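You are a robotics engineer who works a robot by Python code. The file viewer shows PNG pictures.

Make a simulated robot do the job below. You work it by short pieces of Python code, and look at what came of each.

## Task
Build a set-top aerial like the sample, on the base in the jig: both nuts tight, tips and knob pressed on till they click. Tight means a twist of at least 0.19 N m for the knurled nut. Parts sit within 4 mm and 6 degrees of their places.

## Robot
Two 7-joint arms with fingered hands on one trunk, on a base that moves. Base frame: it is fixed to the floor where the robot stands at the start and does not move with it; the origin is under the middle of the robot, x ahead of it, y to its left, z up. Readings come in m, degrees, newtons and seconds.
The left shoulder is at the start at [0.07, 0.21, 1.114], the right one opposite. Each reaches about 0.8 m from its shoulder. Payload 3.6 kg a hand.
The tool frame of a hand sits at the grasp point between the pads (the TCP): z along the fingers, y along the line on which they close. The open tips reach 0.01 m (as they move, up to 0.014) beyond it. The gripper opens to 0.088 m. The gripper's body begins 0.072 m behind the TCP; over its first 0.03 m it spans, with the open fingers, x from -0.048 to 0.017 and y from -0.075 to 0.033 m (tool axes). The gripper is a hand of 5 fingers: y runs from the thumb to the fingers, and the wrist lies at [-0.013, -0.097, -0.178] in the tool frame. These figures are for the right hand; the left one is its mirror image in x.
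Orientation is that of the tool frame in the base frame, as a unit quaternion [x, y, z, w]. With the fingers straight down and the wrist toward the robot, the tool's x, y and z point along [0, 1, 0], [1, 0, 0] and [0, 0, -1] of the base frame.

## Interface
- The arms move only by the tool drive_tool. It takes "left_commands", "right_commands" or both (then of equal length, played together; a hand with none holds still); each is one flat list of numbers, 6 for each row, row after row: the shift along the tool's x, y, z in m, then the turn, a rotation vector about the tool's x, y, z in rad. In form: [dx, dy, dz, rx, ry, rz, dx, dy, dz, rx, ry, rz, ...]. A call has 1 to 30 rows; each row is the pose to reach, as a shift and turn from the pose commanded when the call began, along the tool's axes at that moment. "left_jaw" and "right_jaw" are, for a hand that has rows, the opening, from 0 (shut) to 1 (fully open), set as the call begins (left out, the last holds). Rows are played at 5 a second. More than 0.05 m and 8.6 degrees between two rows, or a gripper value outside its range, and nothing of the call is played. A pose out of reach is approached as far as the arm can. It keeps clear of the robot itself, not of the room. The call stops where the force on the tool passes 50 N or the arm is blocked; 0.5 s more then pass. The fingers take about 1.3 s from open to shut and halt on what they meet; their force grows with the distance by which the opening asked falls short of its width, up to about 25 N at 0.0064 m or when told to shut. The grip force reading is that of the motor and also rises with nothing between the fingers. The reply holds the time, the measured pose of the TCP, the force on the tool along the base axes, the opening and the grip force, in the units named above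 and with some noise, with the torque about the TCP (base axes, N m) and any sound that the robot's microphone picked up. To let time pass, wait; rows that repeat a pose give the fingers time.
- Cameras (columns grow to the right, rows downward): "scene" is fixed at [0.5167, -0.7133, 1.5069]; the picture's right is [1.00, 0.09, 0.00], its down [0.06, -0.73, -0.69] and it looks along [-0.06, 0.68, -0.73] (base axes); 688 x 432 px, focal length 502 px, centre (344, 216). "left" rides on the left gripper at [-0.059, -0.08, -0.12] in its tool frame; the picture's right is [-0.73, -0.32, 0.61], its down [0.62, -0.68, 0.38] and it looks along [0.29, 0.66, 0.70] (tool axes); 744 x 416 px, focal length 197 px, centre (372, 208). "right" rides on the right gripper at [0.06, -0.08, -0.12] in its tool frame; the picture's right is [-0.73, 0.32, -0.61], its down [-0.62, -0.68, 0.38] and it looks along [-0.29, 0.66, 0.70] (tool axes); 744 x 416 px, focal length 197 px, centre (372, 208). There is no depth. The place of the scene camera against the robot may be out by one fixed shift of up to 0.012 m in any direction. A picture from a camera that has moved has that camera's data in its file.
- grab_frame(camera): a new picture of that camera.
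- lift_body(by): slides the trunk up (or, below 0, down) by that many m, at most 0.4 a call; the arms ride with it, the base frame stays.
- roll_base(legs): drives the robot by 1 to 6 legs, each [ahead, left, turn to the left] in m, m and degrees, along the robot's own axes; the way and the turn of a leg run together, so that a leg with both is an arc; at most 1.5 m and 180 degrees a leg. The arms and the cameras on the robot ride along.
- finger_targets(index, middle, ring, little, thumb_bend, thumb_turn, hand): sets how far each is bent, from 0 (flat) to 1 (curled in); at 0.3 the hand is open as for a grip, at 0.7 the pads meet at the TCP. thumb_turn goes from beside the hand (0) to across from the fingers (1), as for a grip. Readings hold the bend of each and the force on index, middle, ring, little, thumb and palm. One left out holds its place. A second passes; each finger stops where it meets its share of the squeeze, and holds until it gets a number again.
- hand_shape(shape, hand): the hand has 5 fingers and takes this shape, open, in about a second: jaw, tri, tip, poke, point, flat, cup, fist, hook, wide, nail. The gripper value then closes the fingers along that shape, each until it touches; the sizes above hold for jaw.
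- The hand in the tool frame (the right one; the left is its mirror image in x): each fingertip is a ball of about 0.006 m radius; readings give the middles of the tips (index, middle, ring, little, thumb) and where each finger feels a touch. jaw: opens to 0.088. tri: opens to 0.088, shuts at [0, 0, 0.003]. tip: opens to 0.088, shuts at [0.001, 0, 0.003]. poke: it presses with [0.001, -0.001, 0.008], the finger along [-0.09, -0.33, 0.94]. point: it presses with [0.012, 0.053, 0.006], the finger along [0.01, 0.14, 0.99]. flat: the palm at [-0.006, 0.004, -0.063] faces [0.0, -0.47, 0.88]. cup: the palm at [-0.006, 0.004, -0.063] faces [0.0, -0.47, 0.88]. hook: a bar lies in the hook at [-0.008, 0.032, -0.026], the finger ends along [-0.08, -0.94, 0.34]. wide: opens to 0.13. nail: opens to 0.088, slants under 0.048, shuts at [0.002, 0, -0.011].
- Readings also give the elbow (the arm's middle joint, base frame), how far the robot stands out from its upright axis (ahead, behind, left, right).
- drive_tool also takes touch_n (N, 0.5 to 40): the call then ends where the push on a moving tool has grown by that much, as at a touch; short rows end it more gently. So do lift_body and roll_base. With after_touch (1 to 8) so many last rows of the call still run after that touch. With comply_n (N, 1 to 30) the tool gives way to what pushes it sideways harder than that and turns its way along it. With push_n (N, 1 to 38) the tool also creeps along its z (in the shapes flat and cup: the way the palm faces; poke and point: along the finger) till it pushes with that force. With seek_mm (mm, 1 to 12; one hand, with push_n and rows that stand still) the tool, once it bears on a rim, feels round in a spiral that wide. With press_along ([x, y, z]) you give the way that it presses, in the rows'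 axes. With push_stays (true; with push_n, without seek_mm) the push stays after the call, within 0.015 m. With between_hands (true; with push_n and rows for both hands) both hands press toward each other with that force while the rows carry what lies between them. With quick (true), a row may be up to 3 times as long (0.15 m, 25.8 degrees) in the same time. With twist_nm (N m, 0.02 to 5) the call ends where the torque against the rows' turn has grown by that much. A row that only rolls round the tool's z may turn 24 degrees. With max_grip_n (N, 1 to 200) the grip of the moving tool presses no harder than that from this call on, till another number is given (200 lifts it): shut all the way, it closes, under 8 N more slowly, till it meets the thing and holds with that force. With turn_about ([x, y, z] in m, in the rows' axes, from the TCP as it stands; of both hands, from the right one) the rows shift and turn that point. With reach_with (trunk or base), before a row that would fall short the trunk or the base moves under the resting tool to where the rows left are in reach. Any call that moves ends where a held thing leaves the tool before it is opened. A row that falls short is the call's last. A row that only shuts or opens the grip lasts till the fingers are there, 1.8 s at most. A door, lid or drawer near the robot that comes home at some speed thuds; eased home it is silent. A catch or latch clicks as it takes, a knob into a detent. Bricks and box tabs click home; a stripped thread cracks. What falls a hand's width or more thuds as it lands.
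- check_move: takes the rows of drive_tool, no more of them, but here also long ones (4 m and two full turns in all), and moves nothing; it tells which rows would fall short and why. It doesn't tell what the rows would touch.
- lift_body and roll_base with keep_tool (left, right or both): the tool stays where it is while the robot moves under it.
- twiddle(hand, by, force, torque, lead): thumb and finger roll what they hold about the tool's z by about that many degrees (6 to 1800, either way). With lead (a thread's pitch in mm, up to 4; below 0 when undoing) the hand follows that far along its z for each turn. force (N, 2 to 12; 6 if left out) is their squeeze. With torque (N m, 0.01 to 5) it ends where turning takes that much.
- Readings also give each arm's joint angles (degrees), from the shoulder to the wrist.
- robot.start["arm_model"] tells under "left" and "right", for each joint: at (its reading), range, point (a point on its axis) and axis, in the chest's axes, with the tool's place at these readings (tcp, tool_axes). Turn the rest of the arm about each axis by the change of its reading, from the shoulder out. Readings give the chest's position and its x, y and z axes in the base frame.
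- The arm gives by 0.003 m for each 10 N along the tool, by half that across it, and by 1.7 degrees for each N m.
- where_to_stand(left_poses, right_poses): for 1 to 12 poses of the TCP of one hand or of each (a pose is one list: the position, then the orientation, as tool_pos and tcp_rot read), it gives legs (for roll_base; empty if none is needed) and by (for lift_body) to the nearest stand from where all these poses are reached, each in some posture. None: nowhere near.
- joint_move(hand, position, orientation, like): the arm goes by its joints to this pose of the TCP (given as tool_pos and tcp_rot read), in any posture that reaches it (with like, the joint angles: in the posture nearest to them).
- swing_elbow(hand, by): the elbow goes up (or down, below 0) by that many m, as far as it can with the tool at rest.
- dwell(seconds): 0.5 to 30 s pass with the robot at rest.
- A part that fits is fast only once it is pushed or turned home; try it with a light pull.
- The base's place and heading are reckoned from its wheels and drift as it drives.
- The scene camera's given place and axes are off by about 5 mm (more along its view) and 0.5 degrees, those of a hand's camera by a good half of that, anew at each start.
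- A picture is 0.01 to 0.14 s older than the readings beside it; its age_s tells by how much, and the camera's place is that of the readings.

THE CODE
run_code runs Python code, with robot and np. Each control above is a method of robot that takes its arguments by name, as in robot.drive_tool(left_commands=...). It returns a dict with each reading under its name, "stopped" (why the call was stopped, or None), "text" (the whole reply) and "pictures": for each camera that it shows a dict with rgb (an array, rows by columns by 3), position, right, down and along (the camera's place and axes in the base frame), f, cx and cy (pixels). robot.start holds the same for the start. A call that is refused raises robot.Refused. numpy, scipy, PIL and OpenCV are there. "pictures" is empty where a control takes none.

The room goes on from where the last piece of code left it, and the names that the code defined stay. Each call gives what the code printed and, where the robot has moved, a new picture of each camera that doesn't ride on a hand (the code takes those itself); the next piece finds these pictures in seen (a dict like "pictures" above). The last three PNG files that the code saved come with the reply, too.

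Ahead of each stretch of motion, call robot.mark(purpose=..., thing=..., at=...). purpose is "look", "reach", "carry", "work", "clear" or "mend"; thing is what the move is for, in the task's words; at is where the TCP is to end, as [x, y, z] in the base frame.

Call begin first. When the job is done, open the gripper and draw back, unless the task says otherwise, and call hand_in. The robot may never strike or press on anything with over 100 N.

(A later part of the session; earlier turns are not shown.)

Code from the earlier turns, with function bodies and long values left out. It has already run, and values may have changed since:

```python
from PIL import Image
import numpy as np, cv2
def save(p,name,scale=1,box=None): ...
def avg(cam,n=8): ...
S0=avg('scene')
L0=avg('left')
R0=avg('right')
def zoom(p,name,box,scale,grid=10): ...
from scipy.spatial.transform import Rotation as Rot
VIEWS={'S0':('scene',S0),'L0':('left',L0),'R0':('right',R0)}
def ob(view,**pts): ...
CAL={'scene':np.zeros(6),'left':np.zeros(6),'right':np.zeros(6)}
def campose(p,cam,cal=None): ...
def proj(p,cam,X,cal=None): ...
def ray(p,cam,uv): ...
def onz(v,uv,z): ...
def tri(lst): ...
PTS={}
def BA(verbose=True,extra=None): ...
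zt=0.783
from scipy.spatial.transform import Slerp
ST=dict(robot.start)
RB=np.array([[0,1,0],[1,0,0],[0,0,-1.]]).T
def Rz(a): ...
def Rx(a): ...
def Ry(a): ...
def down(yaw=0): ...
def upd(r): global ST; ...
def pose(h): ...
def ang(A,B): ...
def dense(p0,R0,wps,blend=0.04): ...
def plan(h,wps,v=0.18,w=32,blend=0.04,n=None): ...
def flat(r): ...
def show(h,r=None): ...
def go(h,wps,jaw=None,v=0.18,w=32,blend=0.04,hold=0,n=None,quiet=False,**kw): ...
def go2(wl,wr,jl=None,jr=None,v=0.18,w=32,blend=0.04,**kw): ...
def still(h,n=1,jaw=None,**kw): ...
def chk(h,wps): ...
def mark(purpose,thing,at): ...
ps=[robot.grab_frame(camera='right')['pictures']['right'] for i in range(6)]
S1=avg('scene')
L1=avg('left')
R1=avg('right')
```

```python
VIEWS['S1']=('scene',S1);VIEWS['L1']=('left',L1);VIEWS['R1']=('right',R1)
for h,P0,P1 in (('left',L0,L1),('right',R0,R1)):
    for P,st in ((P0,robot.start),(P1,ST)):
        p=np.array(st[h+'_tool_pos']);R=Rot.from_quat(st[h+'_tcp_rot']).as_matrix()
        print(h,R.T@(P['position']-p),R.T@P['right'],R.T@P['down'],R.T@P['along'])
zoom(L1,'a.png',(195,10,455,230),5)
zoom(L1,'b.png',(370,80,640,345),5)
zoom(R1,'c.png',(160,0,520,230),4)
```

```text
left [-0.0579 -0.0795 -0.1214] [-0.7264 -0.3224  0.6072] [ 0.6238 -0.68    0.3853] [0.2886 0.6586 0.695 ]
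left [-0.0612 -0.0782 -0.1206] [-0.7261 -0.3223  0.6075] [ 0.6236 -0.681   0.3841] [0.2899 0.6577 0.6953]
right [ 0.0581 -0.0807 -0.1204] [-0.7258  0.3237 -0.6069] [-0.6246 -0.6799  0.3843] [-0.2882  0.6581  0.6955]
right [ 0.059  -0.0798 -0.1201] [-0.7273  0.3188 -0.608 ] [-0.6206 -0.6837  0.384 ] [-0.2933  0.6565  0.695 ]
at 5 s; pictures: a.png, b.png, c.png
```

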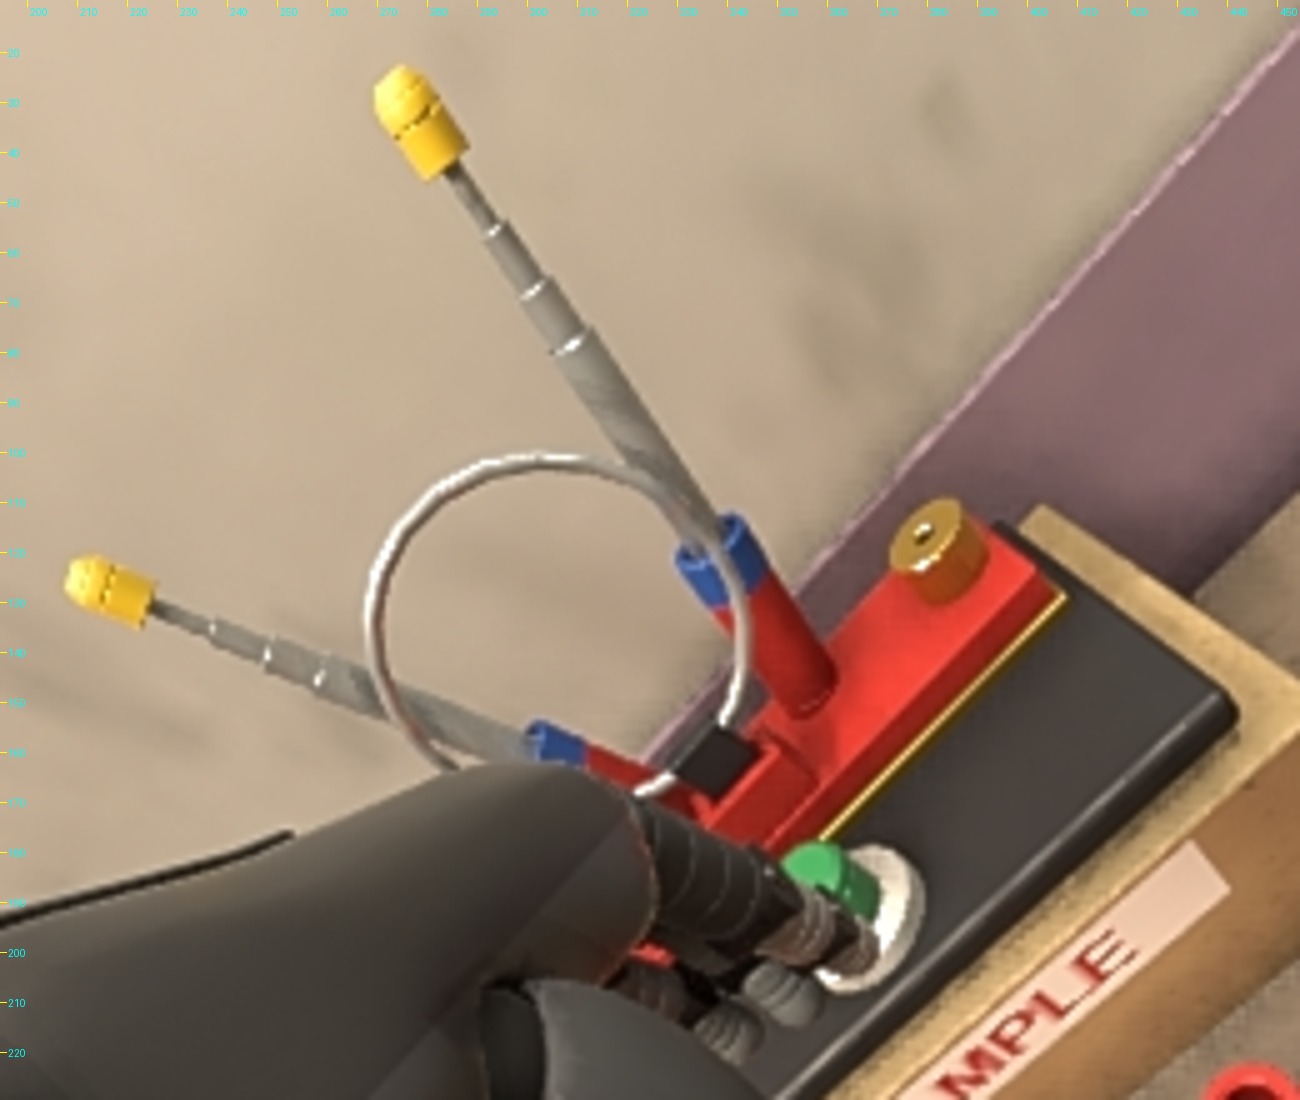

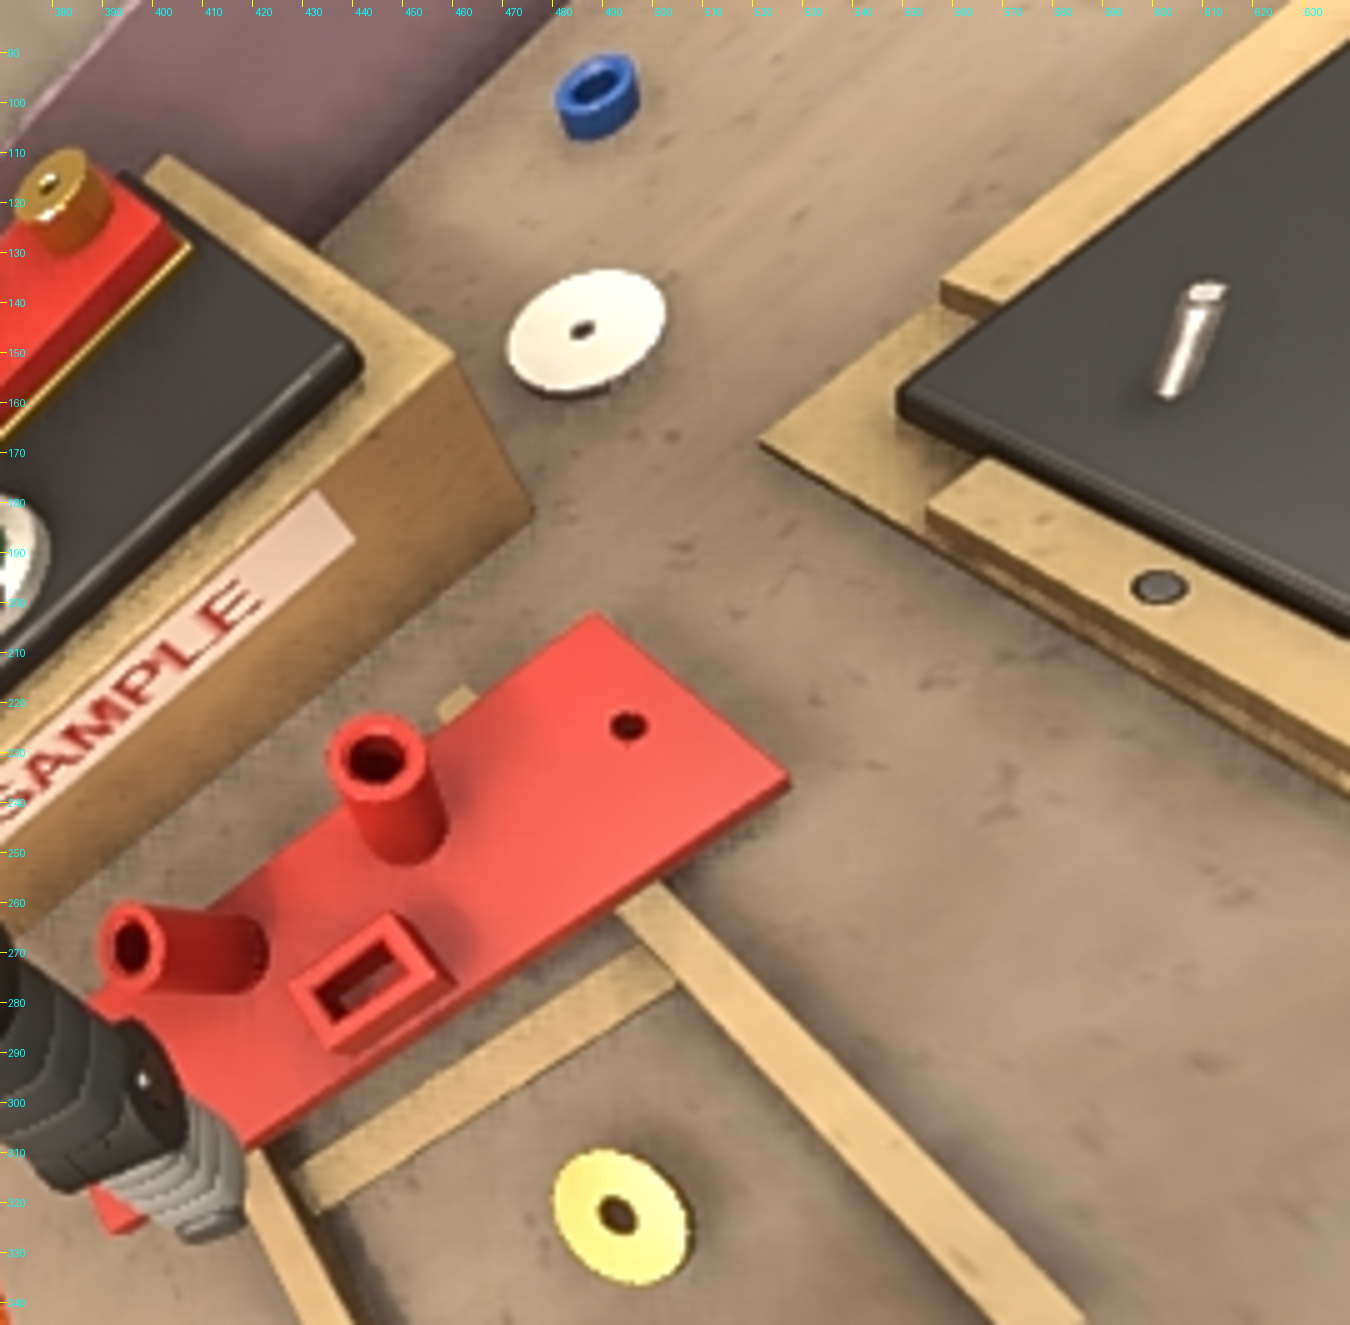

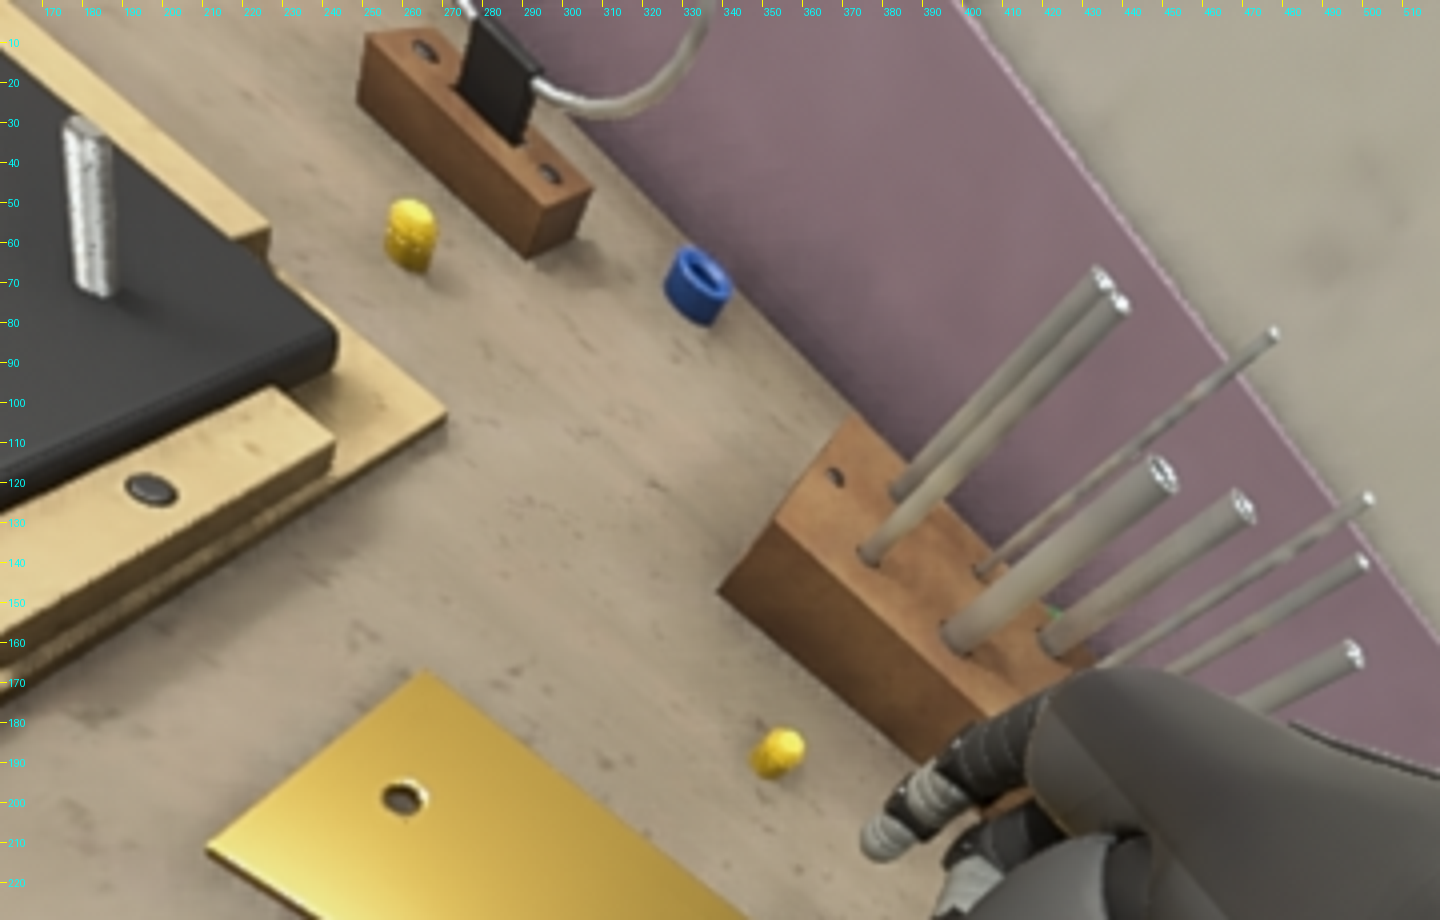

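```python
LOG=[]
def rel(h):
    P=robot.grab_frame(camera=h)['pictures'][h]; p,R=pose(h)
    C=np.array([P['right'],P['down'],P['along']]).T
    LOG.append((h,R.T@(P['position']-p),R.T@C,p,np.array(P['position'])))
    return P,R.T@(P['position']-p),R.T@C
r=upd(robot.dwell(seconds=0.5))
for h in ('left','right'):
    show(h); P,t,C=rel(h); print(P['position'],t,C[:,2])
print(L1['position'],R1['position'],ST['robot x, y, heading'],ST['chest position'])
def zz(box,s): return lambda x,y:(box[0]+x/s,box[1]+y/s)
z=zz((370,80),5)
ob('L1',col1=z(596,87),dial=z(583,329),studF=z(1208,291),studFb=z(1169,388),scrF=z(1159,587),bFR=z(758,441),bh1=z(629,726),sock1=z(377,758),sock2=z(133,947),bc1=z(595,611),bc2=z(789,774),slot=z(363,974),nutL=z(621,1216),pedb=z(535,513),snut=z(49,185))
ob('S0',nutL=(341.5,119.6),pedb=(403,157.7),snut=(459.9,99.8),col2=(463,274.8),rb1=(379.8,411.8))
ob('L0',pedb=(384.8,326),sock2=(250+443/7,255+992/7),col2=(390+876/9,170+170/9),rb0=(597.6,216.8))
ob('R0',col2=(220+712/10,30+880/10),rb0=(281.7,169),rb1=(345,222),lscr2=(220+257/10,30+603/10))
ob('L0',lscr=(390+795/9,170+435/9),lscr2=(390+603/9,170+556/9))
z=zz((160,0),4)
ob('R1',studN=z(85,127),studNb=z(98,288),scrN=z(151,490),bNR=z(447,413),lscr=z(549,174),lscr2=z(426,51),col2=z(705,272),rs1=z(836,477),rb0=z(717,592),pc1=z(426,669),pc2=z(205,848),ph1=z(405,798),A=z(1120,302),B=z(1103,279),C=z(1163,474),D=z(1274,333),E=z(1369,498),F=z(1243,507),G=z(1354,654),H=z(1364,563))
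BA()
zoom(S1,'a.png',(350,80,400,155),14); zoom(R1,'b.png',(320,260,440,350),10)
```

```text
left t 5.2 p [0.489  0.261  0.9493] yaw,rx,ry [-4.87  0.08 -0.08] F [-0.1, 0.5, -0.3] T [0.0, -0.01, 0.01] open 0.0876 grip 0.2 [0.0, 0.0, 0.0, 0.0, 0.0, 0.1] q [120.9, 69.8, -122.2, 124.7, 65.7, -58.5, 57.7]
[0.4058 0.2065 1.0698] [-0.0612 -0.0781 -0.1207] [0.2899 0.6576 0.6954]
right t 5.2 p [ 0.4183 -0.2944  0.8309] yaw,rx,ry [-5.59  0.08  0.08] F [-0.4, 0.2, -1.3] T [0.0, -0.03, 0.03] open 0.0707 grip 0.1 [0.0, 0.0, 0.2, 0.0, 0.0, 0.0] q [3.2, 70.3, -18.4, 134.8, 35.2, -72.1, 57.4]
[ 0.3447 -0.228   0.9512] [ 0.0591 -0.0799 -0.1201] [-0.2933  0.6565  0.6949]
[0.4058 0.2065 1.0697] [ 0.3447 -0.228   0.9512] [-0.0023, -0.0, 0.1] [0.0023, 0.0002, 1.1141]
studF [0.4857 0.0543 0.8343] {'S0': [-0.2, 0.4], 'L0': [0.3, 0.2], 'R0': [-0.2, -0.6], 'L1': [-0.0, -0.2]}
studFb [0.4854 0.0547 0.8033] {'S0': [0.2, -0.5], 'L0': [-0.8, -0.6], 'R0': [-0.4, 0.2], 'L1': [0.5, 0.0]}
studN [ 0.4792 -0.1144  0.8334] {'S0': [0.3, -1.2], 'L0': [0.0, -0.1], 'R0': [-0.2, -0.2], 'R1': [0.1, 0.5]}
studNb [ 0.4783 -0.1157  0.8043] {'S0': [0.1, -0.4], 'R0': [-0.3, -0.2], 'R1': [0.2, 0.3]}
spin [ 0.419  -0.0279  0.8263] {'S0': [0.2, -0.1], 'L0': [0.0, -0.1], 'R0': [-0.3, -0.1]}
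spinb [ 0.4189 -0.028   0.8041] {'S0': [0.1, -0.3], 'R0': [-0.2, -0.1]}
scrF [0.4592 0.0882 0.7993] {'S0': [0.1, 0.2], 'L0': [-0.1, -0.0], 'R0': [-0.3, -0.4], 'L1': [0.2, -0.0]}
scrN [ 0.4499 -0.1464  0.7993] {'S0': [0.1, -0.1], 'L0': [-0.2, 0.1], 'R0': [-0.3, -0.1], 'R1': [0.3, 0.1]}
dial [0.603  0.0917 0.7902] {'S0': [-0.0, -0.0], 'R0': [-0.1, -0.2], 'L1': [0.0, -0.1]}
col1 [0.6677 0.025  0.7948] {'S0': [-0.6, 0.2], 'L0': [-0.3, 0.0], 'R0': [0.2, -0.2], 'L1': [-0.1, -0.2]}
bNL [ 0.3678 -0.1539  0.7881] {'S0': [-0.1, 0.1], 'R0': [-0.1, -0.2]}
bNR [ 0.532  -0.1587  0.7864] {'S0': [-0.4, 0.4], 'L0': [-0.1, -0.1], 'R0': [0.0, -0.3], 'R1': [-0.1, -0.0]}
bFR [0.5413 0.0948 0.7872] {'S0': [-0.1, 0.1], 'L0': [-0.3, -0.1], 'R0': [-0.4, -0.1], 'L1': [0.1, -0.2]}
lscr [ 0.6352 -0.1272  0.8019] {'S0': [0.2, 0.1], 'R0': [-0.1, -0.4], 'L0': [0.1, 0.2], 'R1': [-0.0, 0.1]}
A [ 0.5678 -0.2725  0.9133] {'S0': [-0.0, 0.2], 'L0': [-0.3, 0.3], 'R0': [0.0, -0.3], 'R1': [-0.0, 0.1]}
B [ 0.6114 -0.274   0.9052] {'S0': [-0.1, -0.3], 'L0': [-0.3, 0.4], 'R0': [0.2, -0.5], 'R1': [0.2, 0.6]}
C [ 0.5661 -0.3124  0.8971] {'S0': [-0.1, -0.0], 'L0': [-0.4, 0.3], 'R0': [0.1, -0.0], 'R1': [0.0, 0.0]}
D [ 0.6087 -0.3166  0.9288] {'S0': [0.0, 0.0], 'L0': [-0.3, 0.5], 'R0': [0.3, -0.2], 'R1': [0.1, 0.1]}
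E [ 0.5671 -0.3528  0.9289] {'S0': [-0.0, 0.1], 'R1': [-0.1, -0.0]}
F [ 0.6084 -0.3541  0.8972] {'S0': [-0.0, 0.1], 'L0': [-0.3, 0.4], 'R0': [0.1, -0.2], 'R1': [0.0, -0.0]}
G [ 0.5631 -0.3919  0.905 ] {'S0': [-0.2, 0.1], 'R0': [0.1, -0.0], 'R1': [-0.1, -0.2]}
H [ 0.6069 -0.3937  0.9133] {'S0': [0.1, 0.1], 'L0': [-0.3, 0.4], 'R0': [0.2, -0.0], 'R1': [-0.4, -0.3]}
rs1 [ 0.5905 -0.2513  0.818 ] {'S0': [0.2, 0.0], 'L0': [-0.0, 0.1], 'R0': [-0.1, 0.0], 'R1': [-0.1, -0.1]}
rs2 [ 0.5837 -0.4149  0.8189] {'S0': [-0.1, -0.1], 'L0': [-0.5, 0.2], 'R0': [0.1, 0.2]}
ph1 [ 0.4281 -0.2119  0.7883] {'S0': [0.1, 0.2], 'L0': [-0.1, -0.2], 'R0': [-0.2, -0.4], 'R1': [-0.1, 0.1]}
ph2 [ 0.4113 -0.3801  0.7882] {'S0': [-0.0, 0.0], 'R0': [-0.0, -0.1]}
pc1 [ 0.4583 -0.1978  0.7877] {'S0': [0.1, 0.3], 'L0': [0.0, -0.3], 'R0': [-0.2, -0.3], 'R1': [-0.3, -0.0]}
pc2 [ 0.4007 -0.1922  0.7872] {'S0': [-0.0, 0.2], 'L0': [-0.3, 0.2], 'R0': [-0.1, -0.2], 'R1': [0.2, 0.0]}
pc3 [ 0.4393 -0.3993  0.7869] {'S0': [-0.1, 0.1], 'R0': [-0.0, -0.3]}
pc4 [ 0.3811 -0.3942  0.7869] {'S0': [0.0, -0.0], 'R0': [-0.0, 0.0]}
nutR [ 0.4979 -0.3876  0.7979] {'S0': [0.1, -0.1], 'R0': [0.0, 0.2]}
bh1 [0.4971 0.1733 0.8086] {'S0': [0.0, 0.0], 'L0': [-0.1, 0.1], 'L1': [0.1, -0.1]}
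sock1 [0.5117 0.2193 0.8495] {'S0': [-0.1, 0.2], 'L0': [-0.0, 0.2], 'L1': [-0.1, -0.2]}
bc1 [0.5247 0.1573 0.8081] {'S0': [-0.5, 0.5], 'L0': [-0.3, 0.1], 'L1': [-0.1, -0.3]}
bc2 [0.4693 0.1596 0.8078] {'S0': [0.1, -0.2], 'L0': [0.2, 0.0], 'L1': [0.1, -0.0]}
slot [0.4836 0.2561 0.8274] {'S0': [0.0, -0.2], 'L0': [0.0, -0.0], 'L1': [0.1, -0.0]}
sock2 [0.5152 0.2948 0.8488] {'L1': [-0.3, -0.2], 'L0': [0.4, 0.3]}
nutL [0.4237 0.2481 0.7989] {'L1': [0.0, -0.1], 'S0': [-0.0, 0.0]}
pedb [0.5695 0.1413 0.7848] {'L1': [0.1, -0.1], 'S0': [0.3, -0.0], 'L0': [0.0, 0.2]}
snut [0.6724 0.1764 0.9165] {'L1': [0.1, -0.1], 'S0': [0.1, -0.1]}
col2 [ 0.6745 -0.1744  0.7959] {'S0': [0.0, -0.2], 'L0': [-0.0, 0.1], 'R0': [0.3, 0.1], 'R1': [-0.2, 0.1]}
rb1 [ 0.5416 -0.421   0.7846] {'S0': [0.1, -0.1], 'R0': [0.0, 0.2]}
rb0 [ 0.5494 -0.2425  0.7827] {'L0': [-0.2, 0.1], 'R0': [0.0, 0.1], 'R1': [0.0, -0.1]}
lscr2 [ 0.6372 -0.0839  0.8022] {'R0': [0.2, 0.0], 'L0': [-0.1, 0.2], 'R1': [-0.0, 0.1]}
{'scene': array([-0.0012,  0.0036,  0.008 , -0.0026, -0.0015, -0.0035]), 'left': array([ 0.0014,  0.0004,  0.0034,  0.0005, -0.0011,  0.0011]), 'right': array([ 0.0018, -0.0009, -0.0038,  0.0026,  0.0001, -0.0011])} 24.736467554217317
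at 5 s; pictures: scene, a.png, b.png
```

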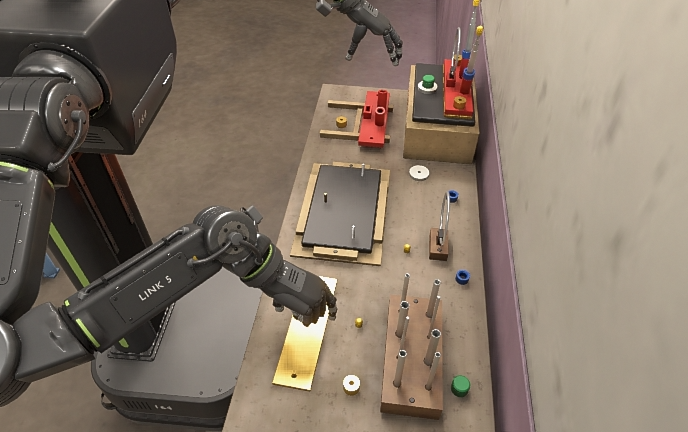

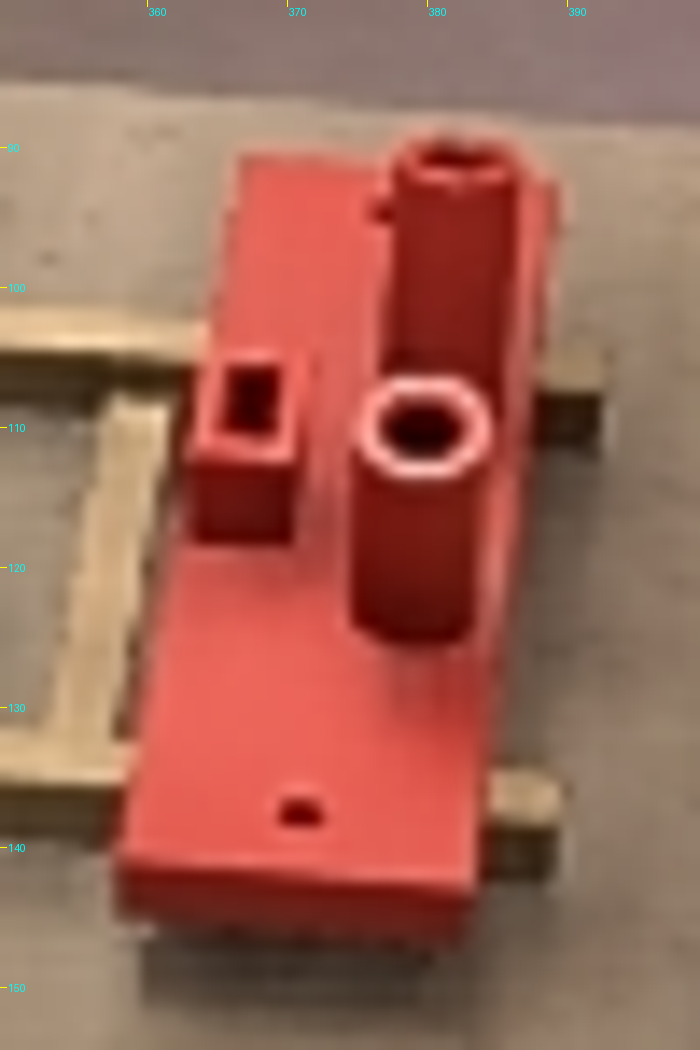

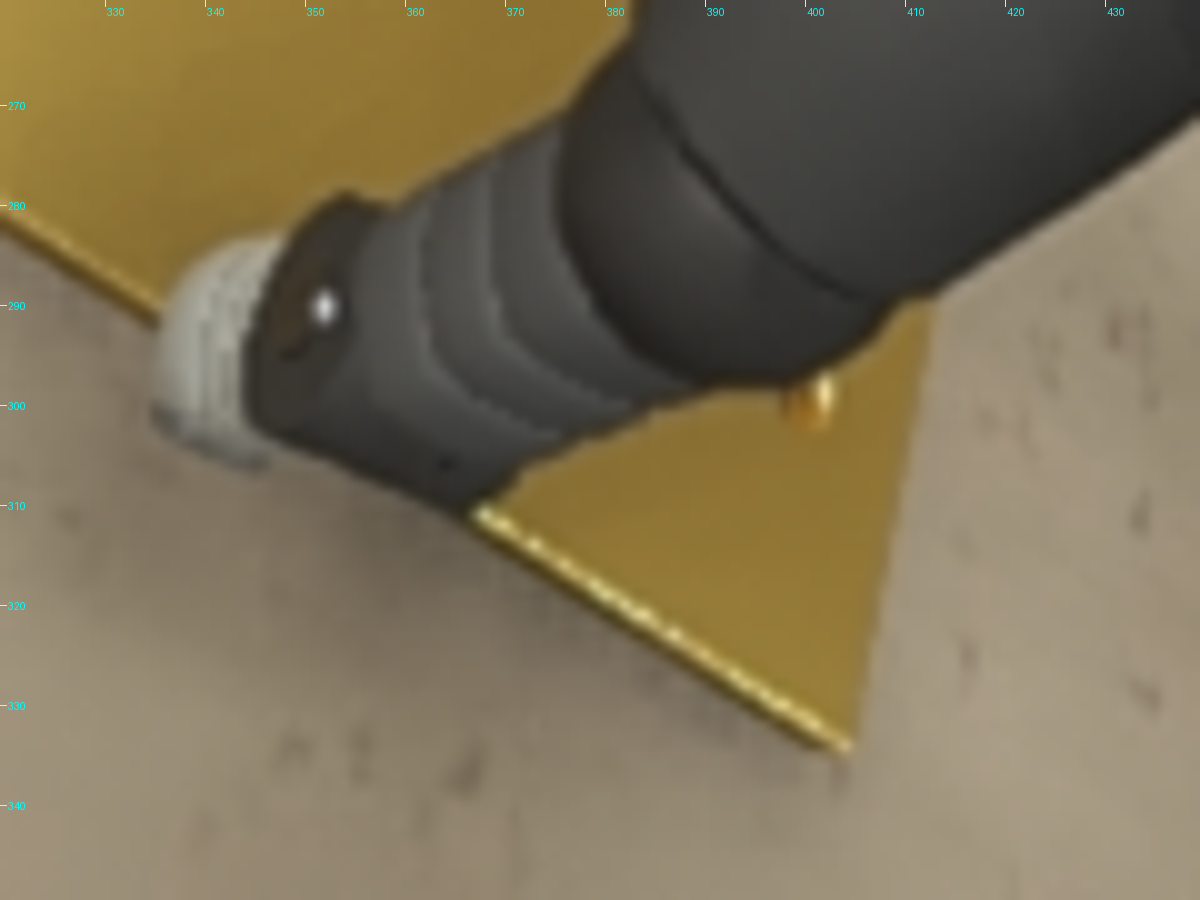

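```python
ob('S0',sock2=(350+457/14,80+159/14),bh2=(350+390/14,80+211/14),bc3=(350+241/14,80+156/14))
ob('L0',bh2=(250+461/7,255+1062/7)); ob('L1',bc3=(370+108/5,80+1228/5)); ob('R1',pc4=(320+853/10,260+748/10))
BA(False)
import copy
keep=dict(VIEWS); keepCAL=copy.deepcopy(CAL)
for h,v0,v1 in (('left','L0','L1'),('right','R0','R1')):
    P0=VIEWS[v0][1]; p0=np.array(robot.start[h+'_tool_pos']);Q0=Rot.from_quat(robot.start[h+'_tcp_rot']).as_matrix(); p1,Q1=pose(h)
    T=Q1@Q0.T; P=dict(VIEWS[v1][1]); P['position']=p1+T@(P0['position']-p0)
    for k in('right','down','along'): P[k]=T@P0[k]
    VIEWS[v1]=(h,P)
BA(False)
VIEWS.update(keep); CAL.update(keepCAL); BA(False)
print(ST['chest axes'])
```

```text
{'scene': array([-0.0012,  0.0036,  0.0083, -0.0026, -0.0014, -0.0034]), 'left': array([ 0.0015,  0.0004,  0.0033,  0.0005, -0.0014,  0.0011]), 'right': array([ 0.0018, -0.0009, -0.0038,  0.0026,  0.0002, -0.0011])} 25.703587114088155
{'scene': array([-0.002 ,  0.0038,  0.0074, -0.002 , -0.001 , -0.0037]), 'left': array([ 0.0013,  0.0003,  0.0035, -0.0016, -0.0018,  0.0026]), 'right': array([ 0.0014, -0.0012, -0.0039,  0.0009, -0.0017, -0.0005])} 32.09659240446378
{'scene': array([-0.0012,  0.0036,  0.0083, -0.0026, -0.0014, -0.0034]), 'left': array([ 0.0015,  0.0004,  0.0033,  0.0005, -0.0014,  0.0011]), 'right': array([ 0.0018, -0.0009, -0.0038,  0.0026,  0.0002, -0.0011])} 25.70358711408791
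[[1.0, 0.0, -0.0019], [0.0, 1.0, 0.0001], [0.0019, -0.0001, 1.0]]
at 5 s; pictures: none, as the robot has not moved
```

```python
def orth(M): U,_,Vt=np.linalg.svd(M); return U@Vt
TM={'right':np.array([0.0595,-0.0798,-0.1203]),'left':np.array([-0.0595,-0.0798,-0.1203])}
CM={'right':orth(np.array([[-0.7264,0.3218,-0.6074],[-0.6232,-0.6812,0.3844],[-0.29,0.6577,0.6952]]).T),
    'left':orth(np.array([[-0.7264,-0.3218,0.6074],[0.6232,-0.6812,0.3844],[0.29,0.6577,0.6952]]).T)}
def rpose(h): return np.array(ST[h+'_tool_pos'],float),Rot.from_quat(ST[h+'_tcp_rot']).as_matrix()
def tcp_of(P,h):
    R=orth(np.array([P['right'],P['down'],P['along']]).T)@CM[h].T
    return np.array(P['position'])-R@TM[h],R
def pose(h): return tcp_of(robot.grab_frame(camera=h)['pictures'][h],h)
def show(h,r=None):
    p,R=pose(h); e=Rot.from_matrix(R@RB.T).as_euler('zxy',degrees=True)
    print(h,'t',ST['time_s'],'p',p,'rd-p',np.round((rpose(h)[0]-p)*1000,1),'yaw,rx,ry',np.round(e,2),'F',ST[h+'_wrist_force'],'T',ST[h+'_wrist_torque'],'open',ST[h+'_opening'],'grip',ST[h+'_finger_force'],ST[h+'_finger forces'],'q',ST[h+'_joint angles'])
    if r is not None:
        if r.get('stopped'): print('STOPPED',r['stopped'])
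        for l in r['text'].split('\n'):
            if not (l.startswith(('left_','right_','time_s','trunk','robot x','stands','chest'))): print('  >',l)
show('left');show('right')
pc=(PTS['ph1']+PTS['ph2'])/2
mark('reach','brass plate',(pc[0],pc[1],0.793))
go('right',[((pc[0],pc[1],0.797),down(-5.7))],v=0.08)
still('right',4,push_n=3); print(ST['right_fingertips'])
still('right',3,jaw=0,push_n=3,max_grip_n=8); print(ST['right_fingertips'])
R2=avg('right',4); zoom(R2,'r.png',(150,130,470,380),4)
```

```text
left t 5.2 p [0.4905 0.2592 0.9497] rd-p [-1.5  1.8 -0.4] yaw,rx,ry [-4.89  0.09 -0.06] F [-0.1, 0.5, -0.3] T [0.0, -0.01, 0.01] open 0.0876 grip 0.2 [0.0, 0.0, 0.0, 0.0, 0.0, 0.1] q [120.9, 69.8, -122.2, 124.7, 65.7, -58.5, 57.7]
right t 5.2 p [ 0.4179 -0.2952  0.8308] rd-p [0.4 0.8 0.1] yaw,rx,ry [-5.82  0.03  0.08] F [-0.4, 0.2, -1.3] T [0.0, -0.03, 0.03] open 0.0707 grip 0.1 [0.0, 0.0, 0.2, 0.0, 0.0, 0.0] q [3.2, 70.3, -18.4, 134.8, 35.2, -72.1, 57.4]
right t 6.5 p [ 0.4202 -0.2972  0.7978] rd-p [-0.9 -0.1  0.3] yaw,rx,ry [-5.71  0.06  0.03] F [0.3, 0.0, 0.1] T [-0.01, 0.04, 0.0] open 0.0707 grip 0.1 [0.1, 0.0, 0.0, 0.1, 0.0, 0.1] q [0.7, 67.7, -20.8, 131.6, 30.0, -68.6, 57.0]
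  > right joints allow a turn about the tool's z of: [10.0, -220.0]
right t 7.7 p [ 0.4187 -0.2958  0.7941] rd-p [ 2.  -0.5  0.3] yaw,rx,ry [-5.66  0.06  0.05] F [0.4, -0.5, -0.6] T [-0.01, -0.01, -0.02] open 0.0707 grip 0.0 [0.0, 0.0, 0.0, 0.0, 0.0, 0.1] q [0.3, 67.4, -21.1, 131.2, 29.3, -68.1, 57.0]
  > right joints allow a turn about the tool's z of: [10.0, -220.0]
[[0.0006, 0.0413, 0.0034], [-0.007, -0.003, -0.0404], [-0.0213, -0.0055, -0.0453], [-0.0309, -0.0062, -0.0528], [0.0004, -0.0416, 0.002]]
right t 11.5 p [ 0.4205 -0.2958  0.7905] rd-p [ 0.1 -1.5  1.8] yaw,rx,ry [-5.54  0.11  0.04] F [0.5, -0.1, 0.6] T [0.01, 0.02, -0.02] open 0.0001 grip 8.0 [0.0, 0.1, 0.1, 0.0, 0.1, 0.1] q [0.2, 67.0, -21.4, 130.7, 28.8, -67.7, 56.9]
  > right joints allow a turn about the tool's z of: [10.0, -220.0]
[[0.0046, 0.0017, -0.0116], [-0.0066, -0.0028, -0.0452], [-0.0209, -0.0063, -0.0505], [-0.0303, -0.0058, -0.0558], [0.002, -0.0058, -0.012]]
at 12 s; pictures: scene, r.png
```

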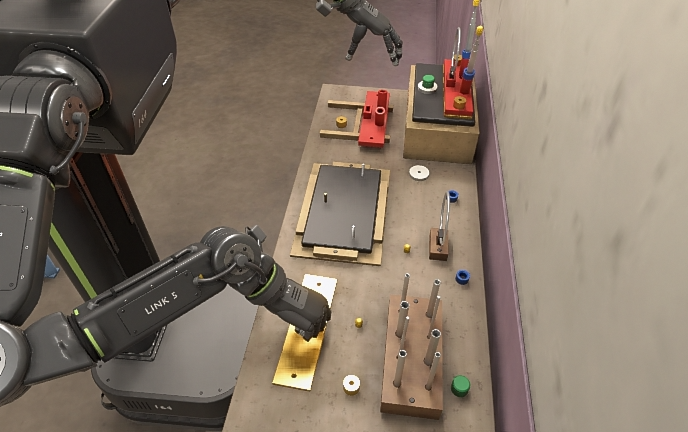

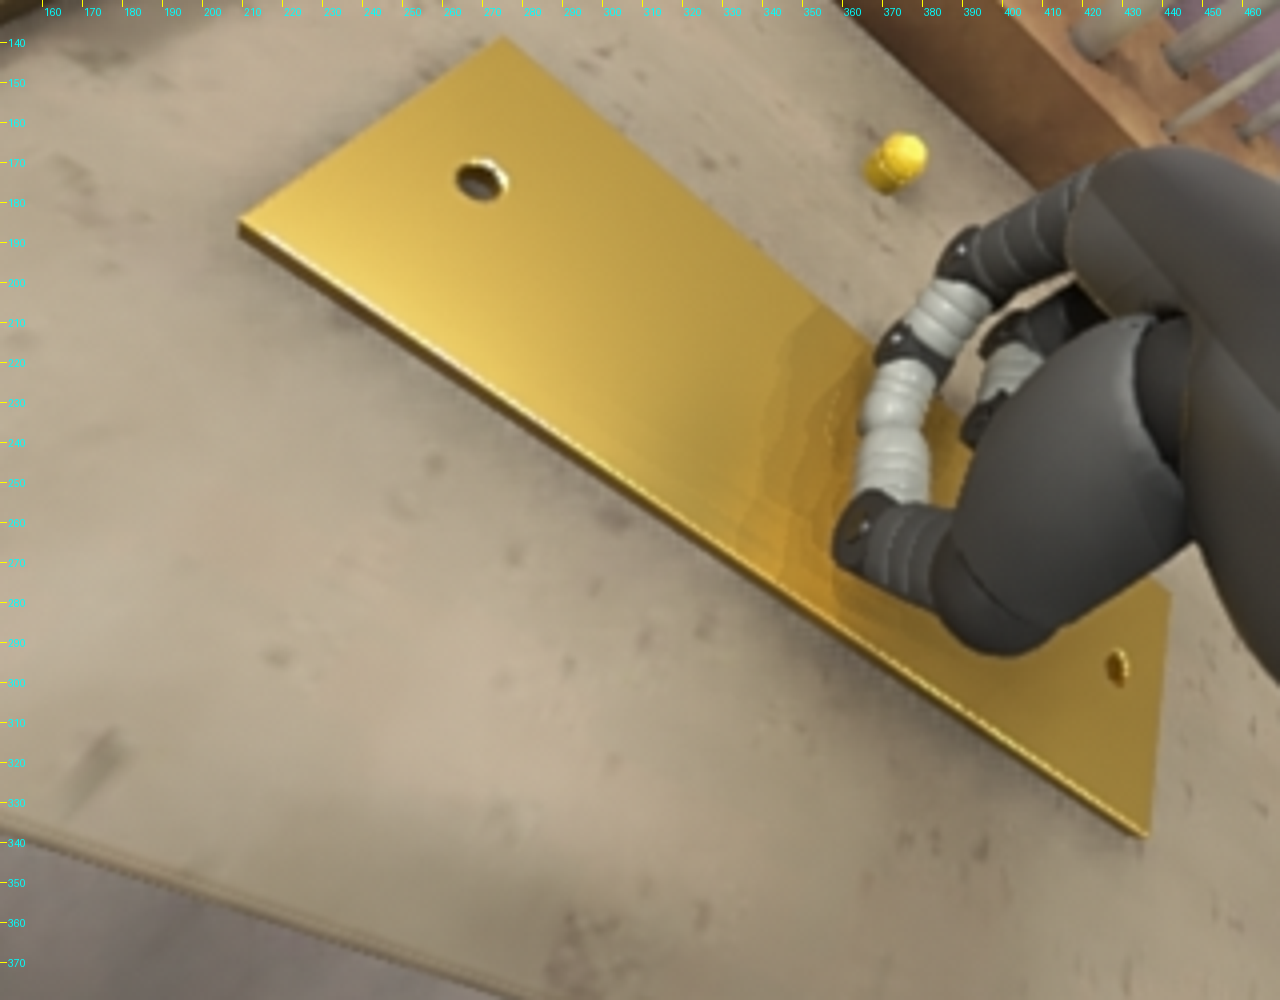

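```python
VIEWS['R2']=('right',R2)
z=zz((150,130),4)
for k,uv in dict(pc1=z(505,36),pc2=z(238,219),ph1=z(483,179),pc3=z(1173,594),pc4=z(1149,833),ph2=z(1118,667)).items():
    print(k,onz('R2',uv,0.7872),PTS[k])
mark('mend','brass plate',(pc[0],pc[1],0.791))
def rows(h,R_,jaw=None,quiet=False,**kw):
    a={h+'_commands':flat(R_)}
    if jaw is not None: a[h+'_jaw']=float(jaw)
    r=upd(robot.drive_tool(**a,**kw))
    if not quiet: show(h,r)
    return r
rows('right',[[0,0,-0.007,0,0,0]]*4,jaw=0.78,max_grip_n=200); print(ST['right_fingertips'])
rows('right',[[0,0,0.002*i,0,0,0] for i in range(1,9)],touch_n=2.5); print(ST['right_fingertips'])
R3=avg('right',4); zoom(R3,'r.png',(150,130,470,380),4)
```

```text
pc1 [ 0.4599 -0.1968  0.7872] [ 0.4583 -0.1978  0.7878]
pc2 [ 0.4021 -0.1909  0.7872] [ 0.4007 -0.1922  0.7872]
ph1 [ 0.4302 -0.2106  0.7872] [ 0.4281 -0.2119  0.7884]
pc3 [ 0.4404 -0.3998  0.7872] [ 0.4393 -0.3993  0.787 ]
pc4 [ 0.3838 -0.3936  0.7872] [ 0.3814 -0.3943  0.7877]
ph2 [ 0.4138 -0.3802  0.7872] [ 0.4114 -0.3801  0.7883]
right t 12.6 p [ 0.4201 -0.2964  0.797 ] rd-p [-0.4 -0.8  0.5] yaw,rx,ry [-5.65  0.08 -0.02] F [-0.9, 0.6, 0.2] T [-0.01, 0.01, 0.03] open 0.0686 grip 0.1 [0.0, 0.0, 0.0, 0.0, 0.0, 0.0] q [0.6, 67.6, -20.8, 131.5, 29.9, -68.4, 57.0]
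  > right joints allow a turn about the tool's z of: [10.0, -220.0]
[[0.0002, 0.0401, 0.0009], [-0.0069, -0.0031, -0.038], [-0.021, -0.006, -0.0473], [-0.0308, -0.0061, -0.0523], [0.0002, -0.0406, 0.0011]]
right t 14.7 p [ 0.4196 -0.2961  0.7866] rd-p [ 0.7 -0.8  0.2] yaw,rx,ry [-5.62  0.07  0.18] F [1.0, -0.4, -0.9] T [0.0, 0.0, 0.02] open 0.0686 grip 0.0 [0.0, 0.0, 0.0, 0.0, 0.0, 0.0] q [0.0, 66.5, -21.6, 130.3, 28.3, -67.5, 56.7]
STOPPED stopped in row 8 (right hand): the force on the tool changed by as much as was asked; the commanded pose now lies on the row's line, as far along as the tool got
  > right joints allow a turn about the tool's z of: [10.0, -220.0]
  > stopped in row 8 (right hand): the force on the tool changed by as much as was asked; the commanded pose now lies on the row's line, as far along as the tool got
[[0.0002, 0.0401, 0.0009], [-0.0069, -0.0031, -0.038], [-0.0203, -0.0069, -0.0473], [-0.0308, -0.0061, -0.0523], [0.0002, -0.0406, 0.0011]]
at 15 s; pictures: scene, r.png
```

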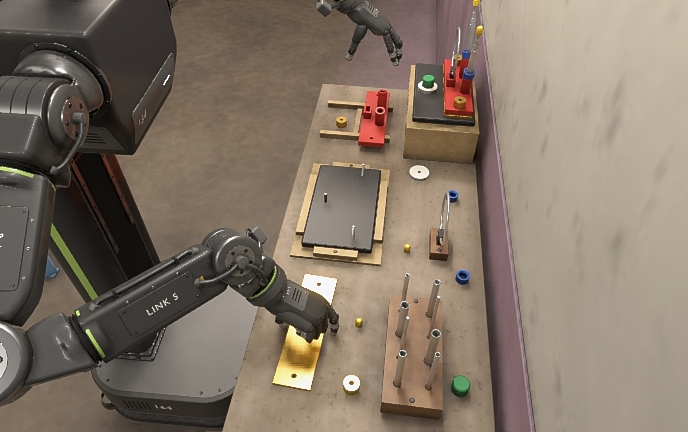

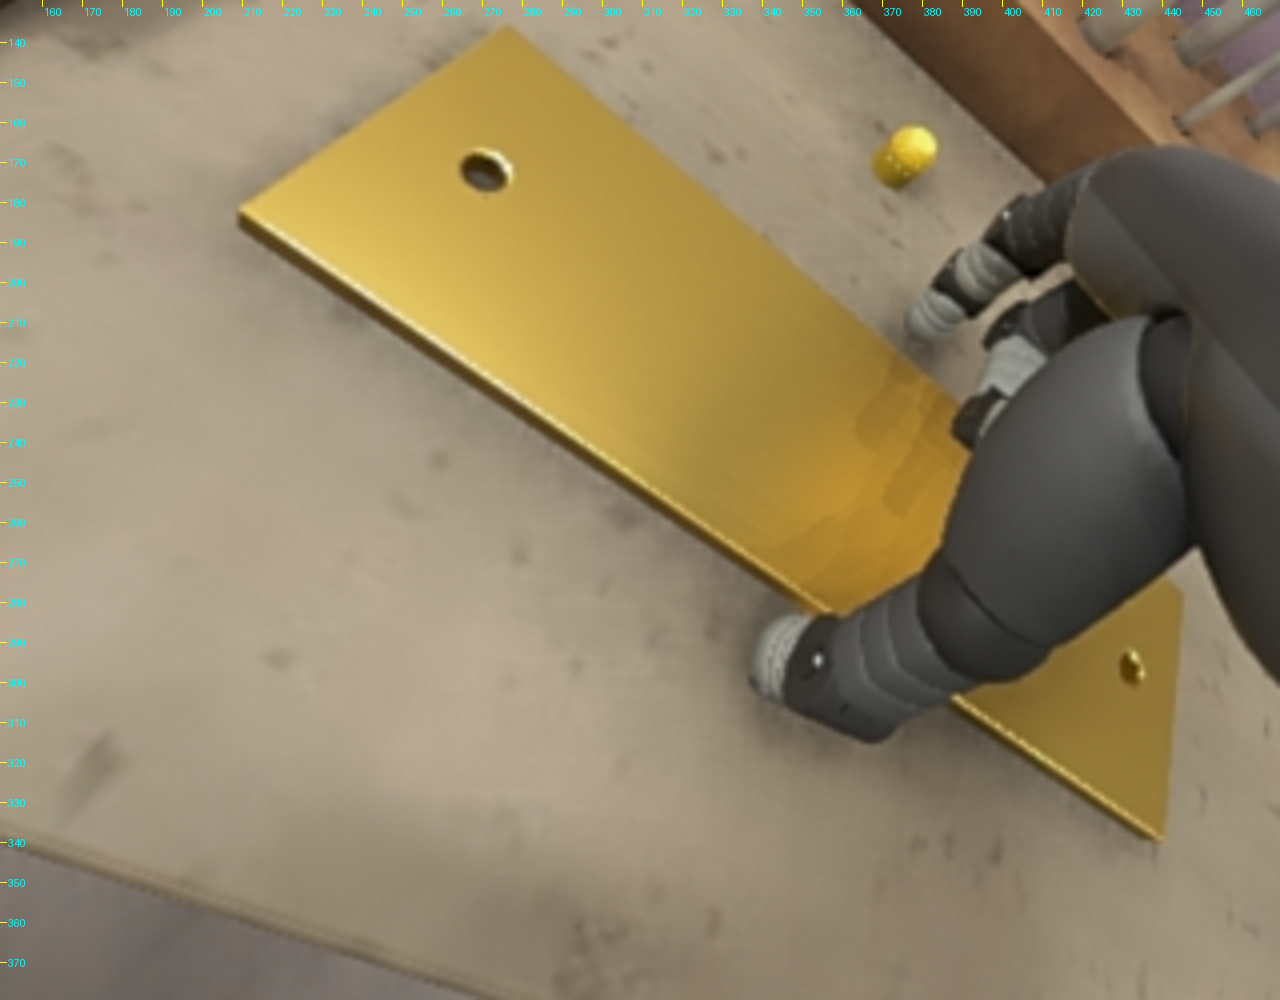

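```python
from PIL import ImageDraw
def toolproj(h,P,pts):
    p,R=tcp_of(P,h); return proj(P,h,p+np.array(pts)@R.T)
def zoomp(p,name,box,scale,marks=(),circ=()):
    zoom(p,name,box,scale); im=Image.open(name); d=ImageDraw.Draw(im)
    for m in marks:
        x,y=(m[0]-box[0])*scale,(m[1]-box[1])*scale; d.line([(x-5,y),(x+5,y)],fill=(255,0,255)); d.line([(x,y-5),(x,y+5)],fill=(255,0,255))
    for c in circ:
        pts=[((m[0]-box[0])*scale,(m[1]-box[1])*scale) for m in c]; d.line(pts,fill=(0,255,0))
    im.save(name)
def ball(P,h,X,r):
    o,R=campose(P,h); d=X-o; d/=np.linalg.norm(d); a=np.cross(d,[0,0,1]);a/=np.linalg.norm(a);b=np.cross(d,a)
    t=np.linspace(0,2*np.pi,40)[:,None]; return proj(P,h,X+r*(np.cos(t)*a+np.sin(t)*b))
def tipsW(P,h,tips):
    p,R=tcp_of(P,h); return p+np.array(tips)@R.T
T3=np.array(ST['right_fingertips'])
zoomp(R3,'a.png',(320,180,420,320),8,toolproj('right',R3,T3[[0,4]]),[ball(R3,'right',x,0.006) for x in tipsW(R3,'right',T3[[0,4]])])
T2=np.array([[0.0046, 0.0017, -0.0116],[0.002, -0.0058, -0.012]])
zoomp(R2,'b.png',(340,190,420,280),10,toolproj('right',R2,T2),[ball(R2,'right',x,0.006) for x in tipsW(R2,'right',T2)])
mark('reach','brass plate',(pc[0],pc[1],0.785))
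r=still('right',5,push_n=3); print(ST['right_fingertips'])
```

```text
right t 16.5 p [ 0.4201 -0.2973  0.7852] rd-p [0.3 0.3 1.6] yaw,rx,ry [-5.4  -0.02 -0.19] F [-1.4, -1.1, 4.8] T [-0.02, -0.12, -0.04] open 0.0692 grip 0.1 [3.3, 0.0, 0.1, 0.0, 1.0, 0.1] q [-0.2, 66.6, -21.6, 130.3, 28.0, -66.9, 56.6]
  > right joints allow a turn about the tool's z of: [10.0, -220.0]
[[-0.0004, 0.0404, 0.0023], [-0.0069, -0.0031, -0.038], [-0.0203, -0.0069, -0.0473], [-0.0308, -0.0061, -0.0523], [-0.0008, -0.0411, 0.0008]]
at 17 s; pictures: scene, a.png, b.png
```

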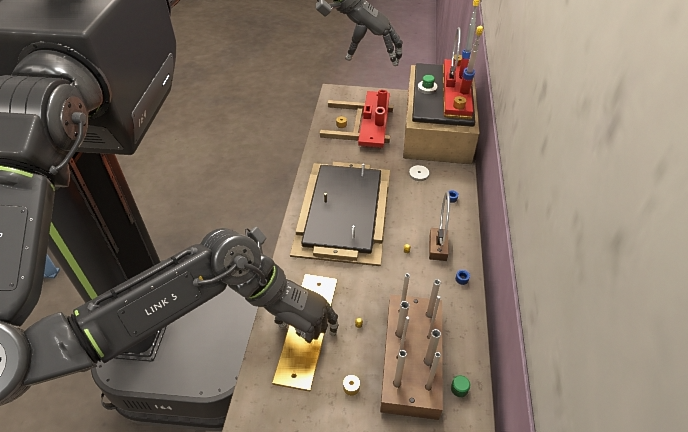

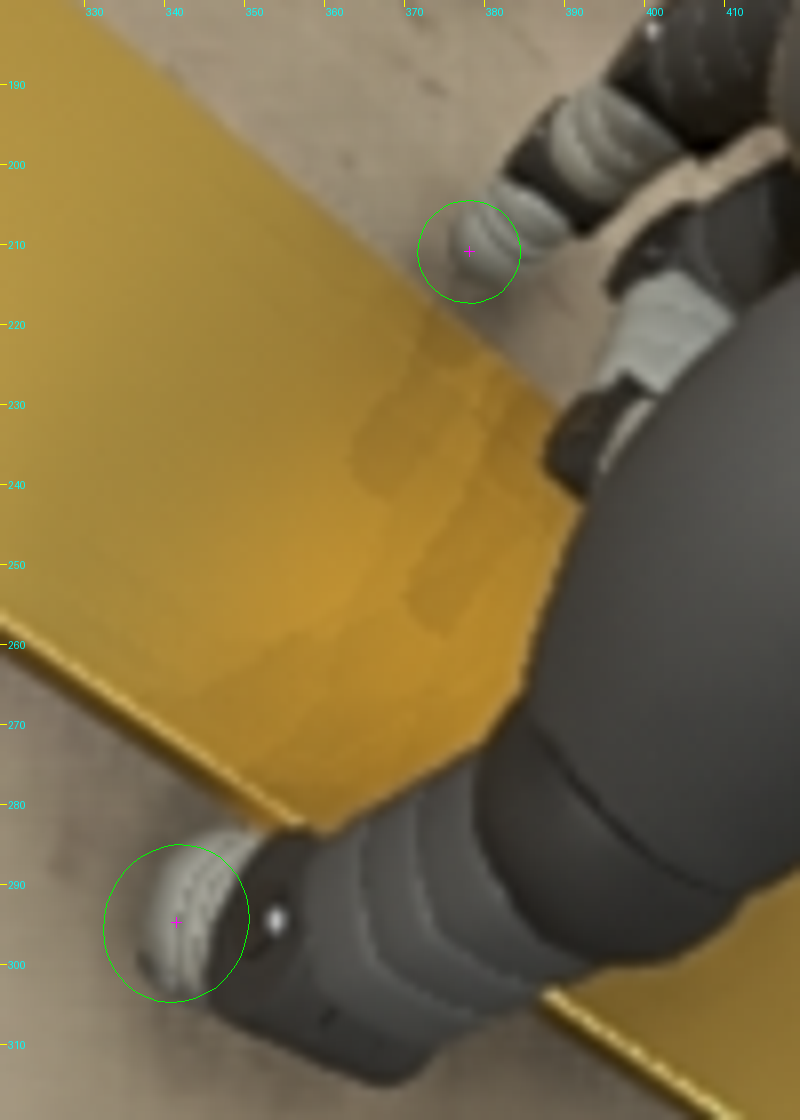

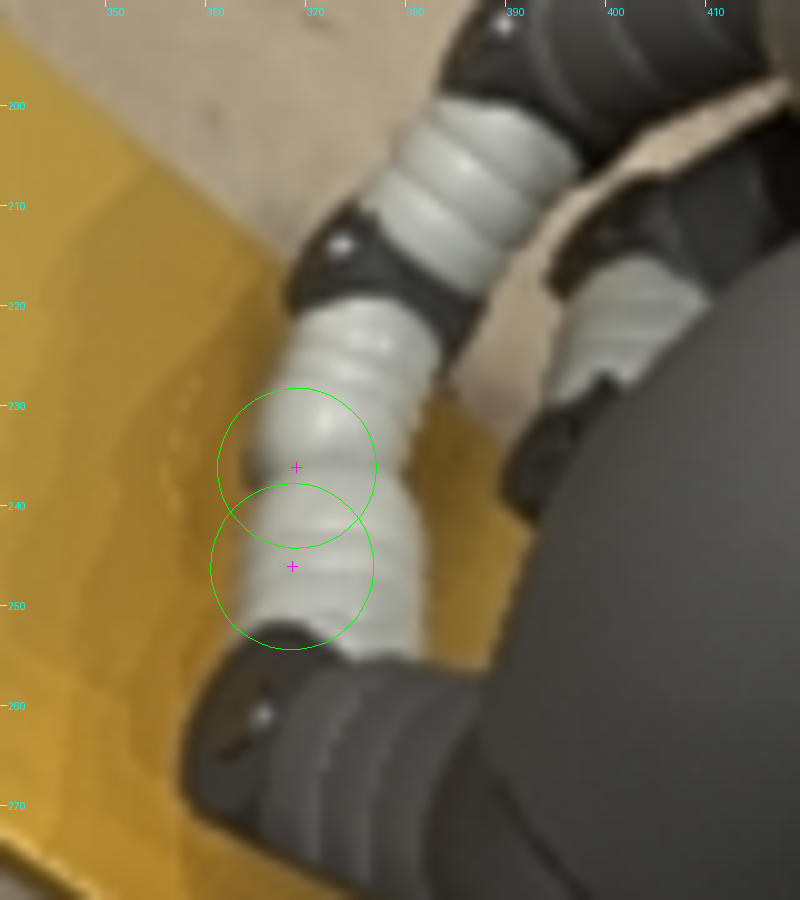

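```python
r=still('right',2,jaw=0,push_n=3,max_grip_n=8); print(ST['right_fingertips'])
R4=avg('right',4); zoom(R4,'r.png',(150,130,470,380),4)
```

```text
right t 17.6 p [ 0.4203 -0.2955  0.7859] rd-p [-0.1  0.2  0.1] yaw,rx,ry [-5.29  0.07 -0.04] F [0.1, -0.7, 0.3] T [-0.02, 0.03, 0.01] open 0.0427 grip 0.1 [0.0, 0.0, 0.1, 0.1, 0.1, 0.1] q [-0.1, 66.5, -21.7, 130.2, 28.2, -67.0, 56.4]
  > right joints allow a turn about the tool's z of: [10.0, -220.0]
[[-0.0001, 0.0271, -0.0104], [-0.0069, -0.0031, -0.038], [-0.0203, -0.0069, -0.0473], [-0.0308, -0.0061, -0.0523], [-0.0008, -0.0283, -0.0118]]
at 18 s; pictures: scene, r.png
```

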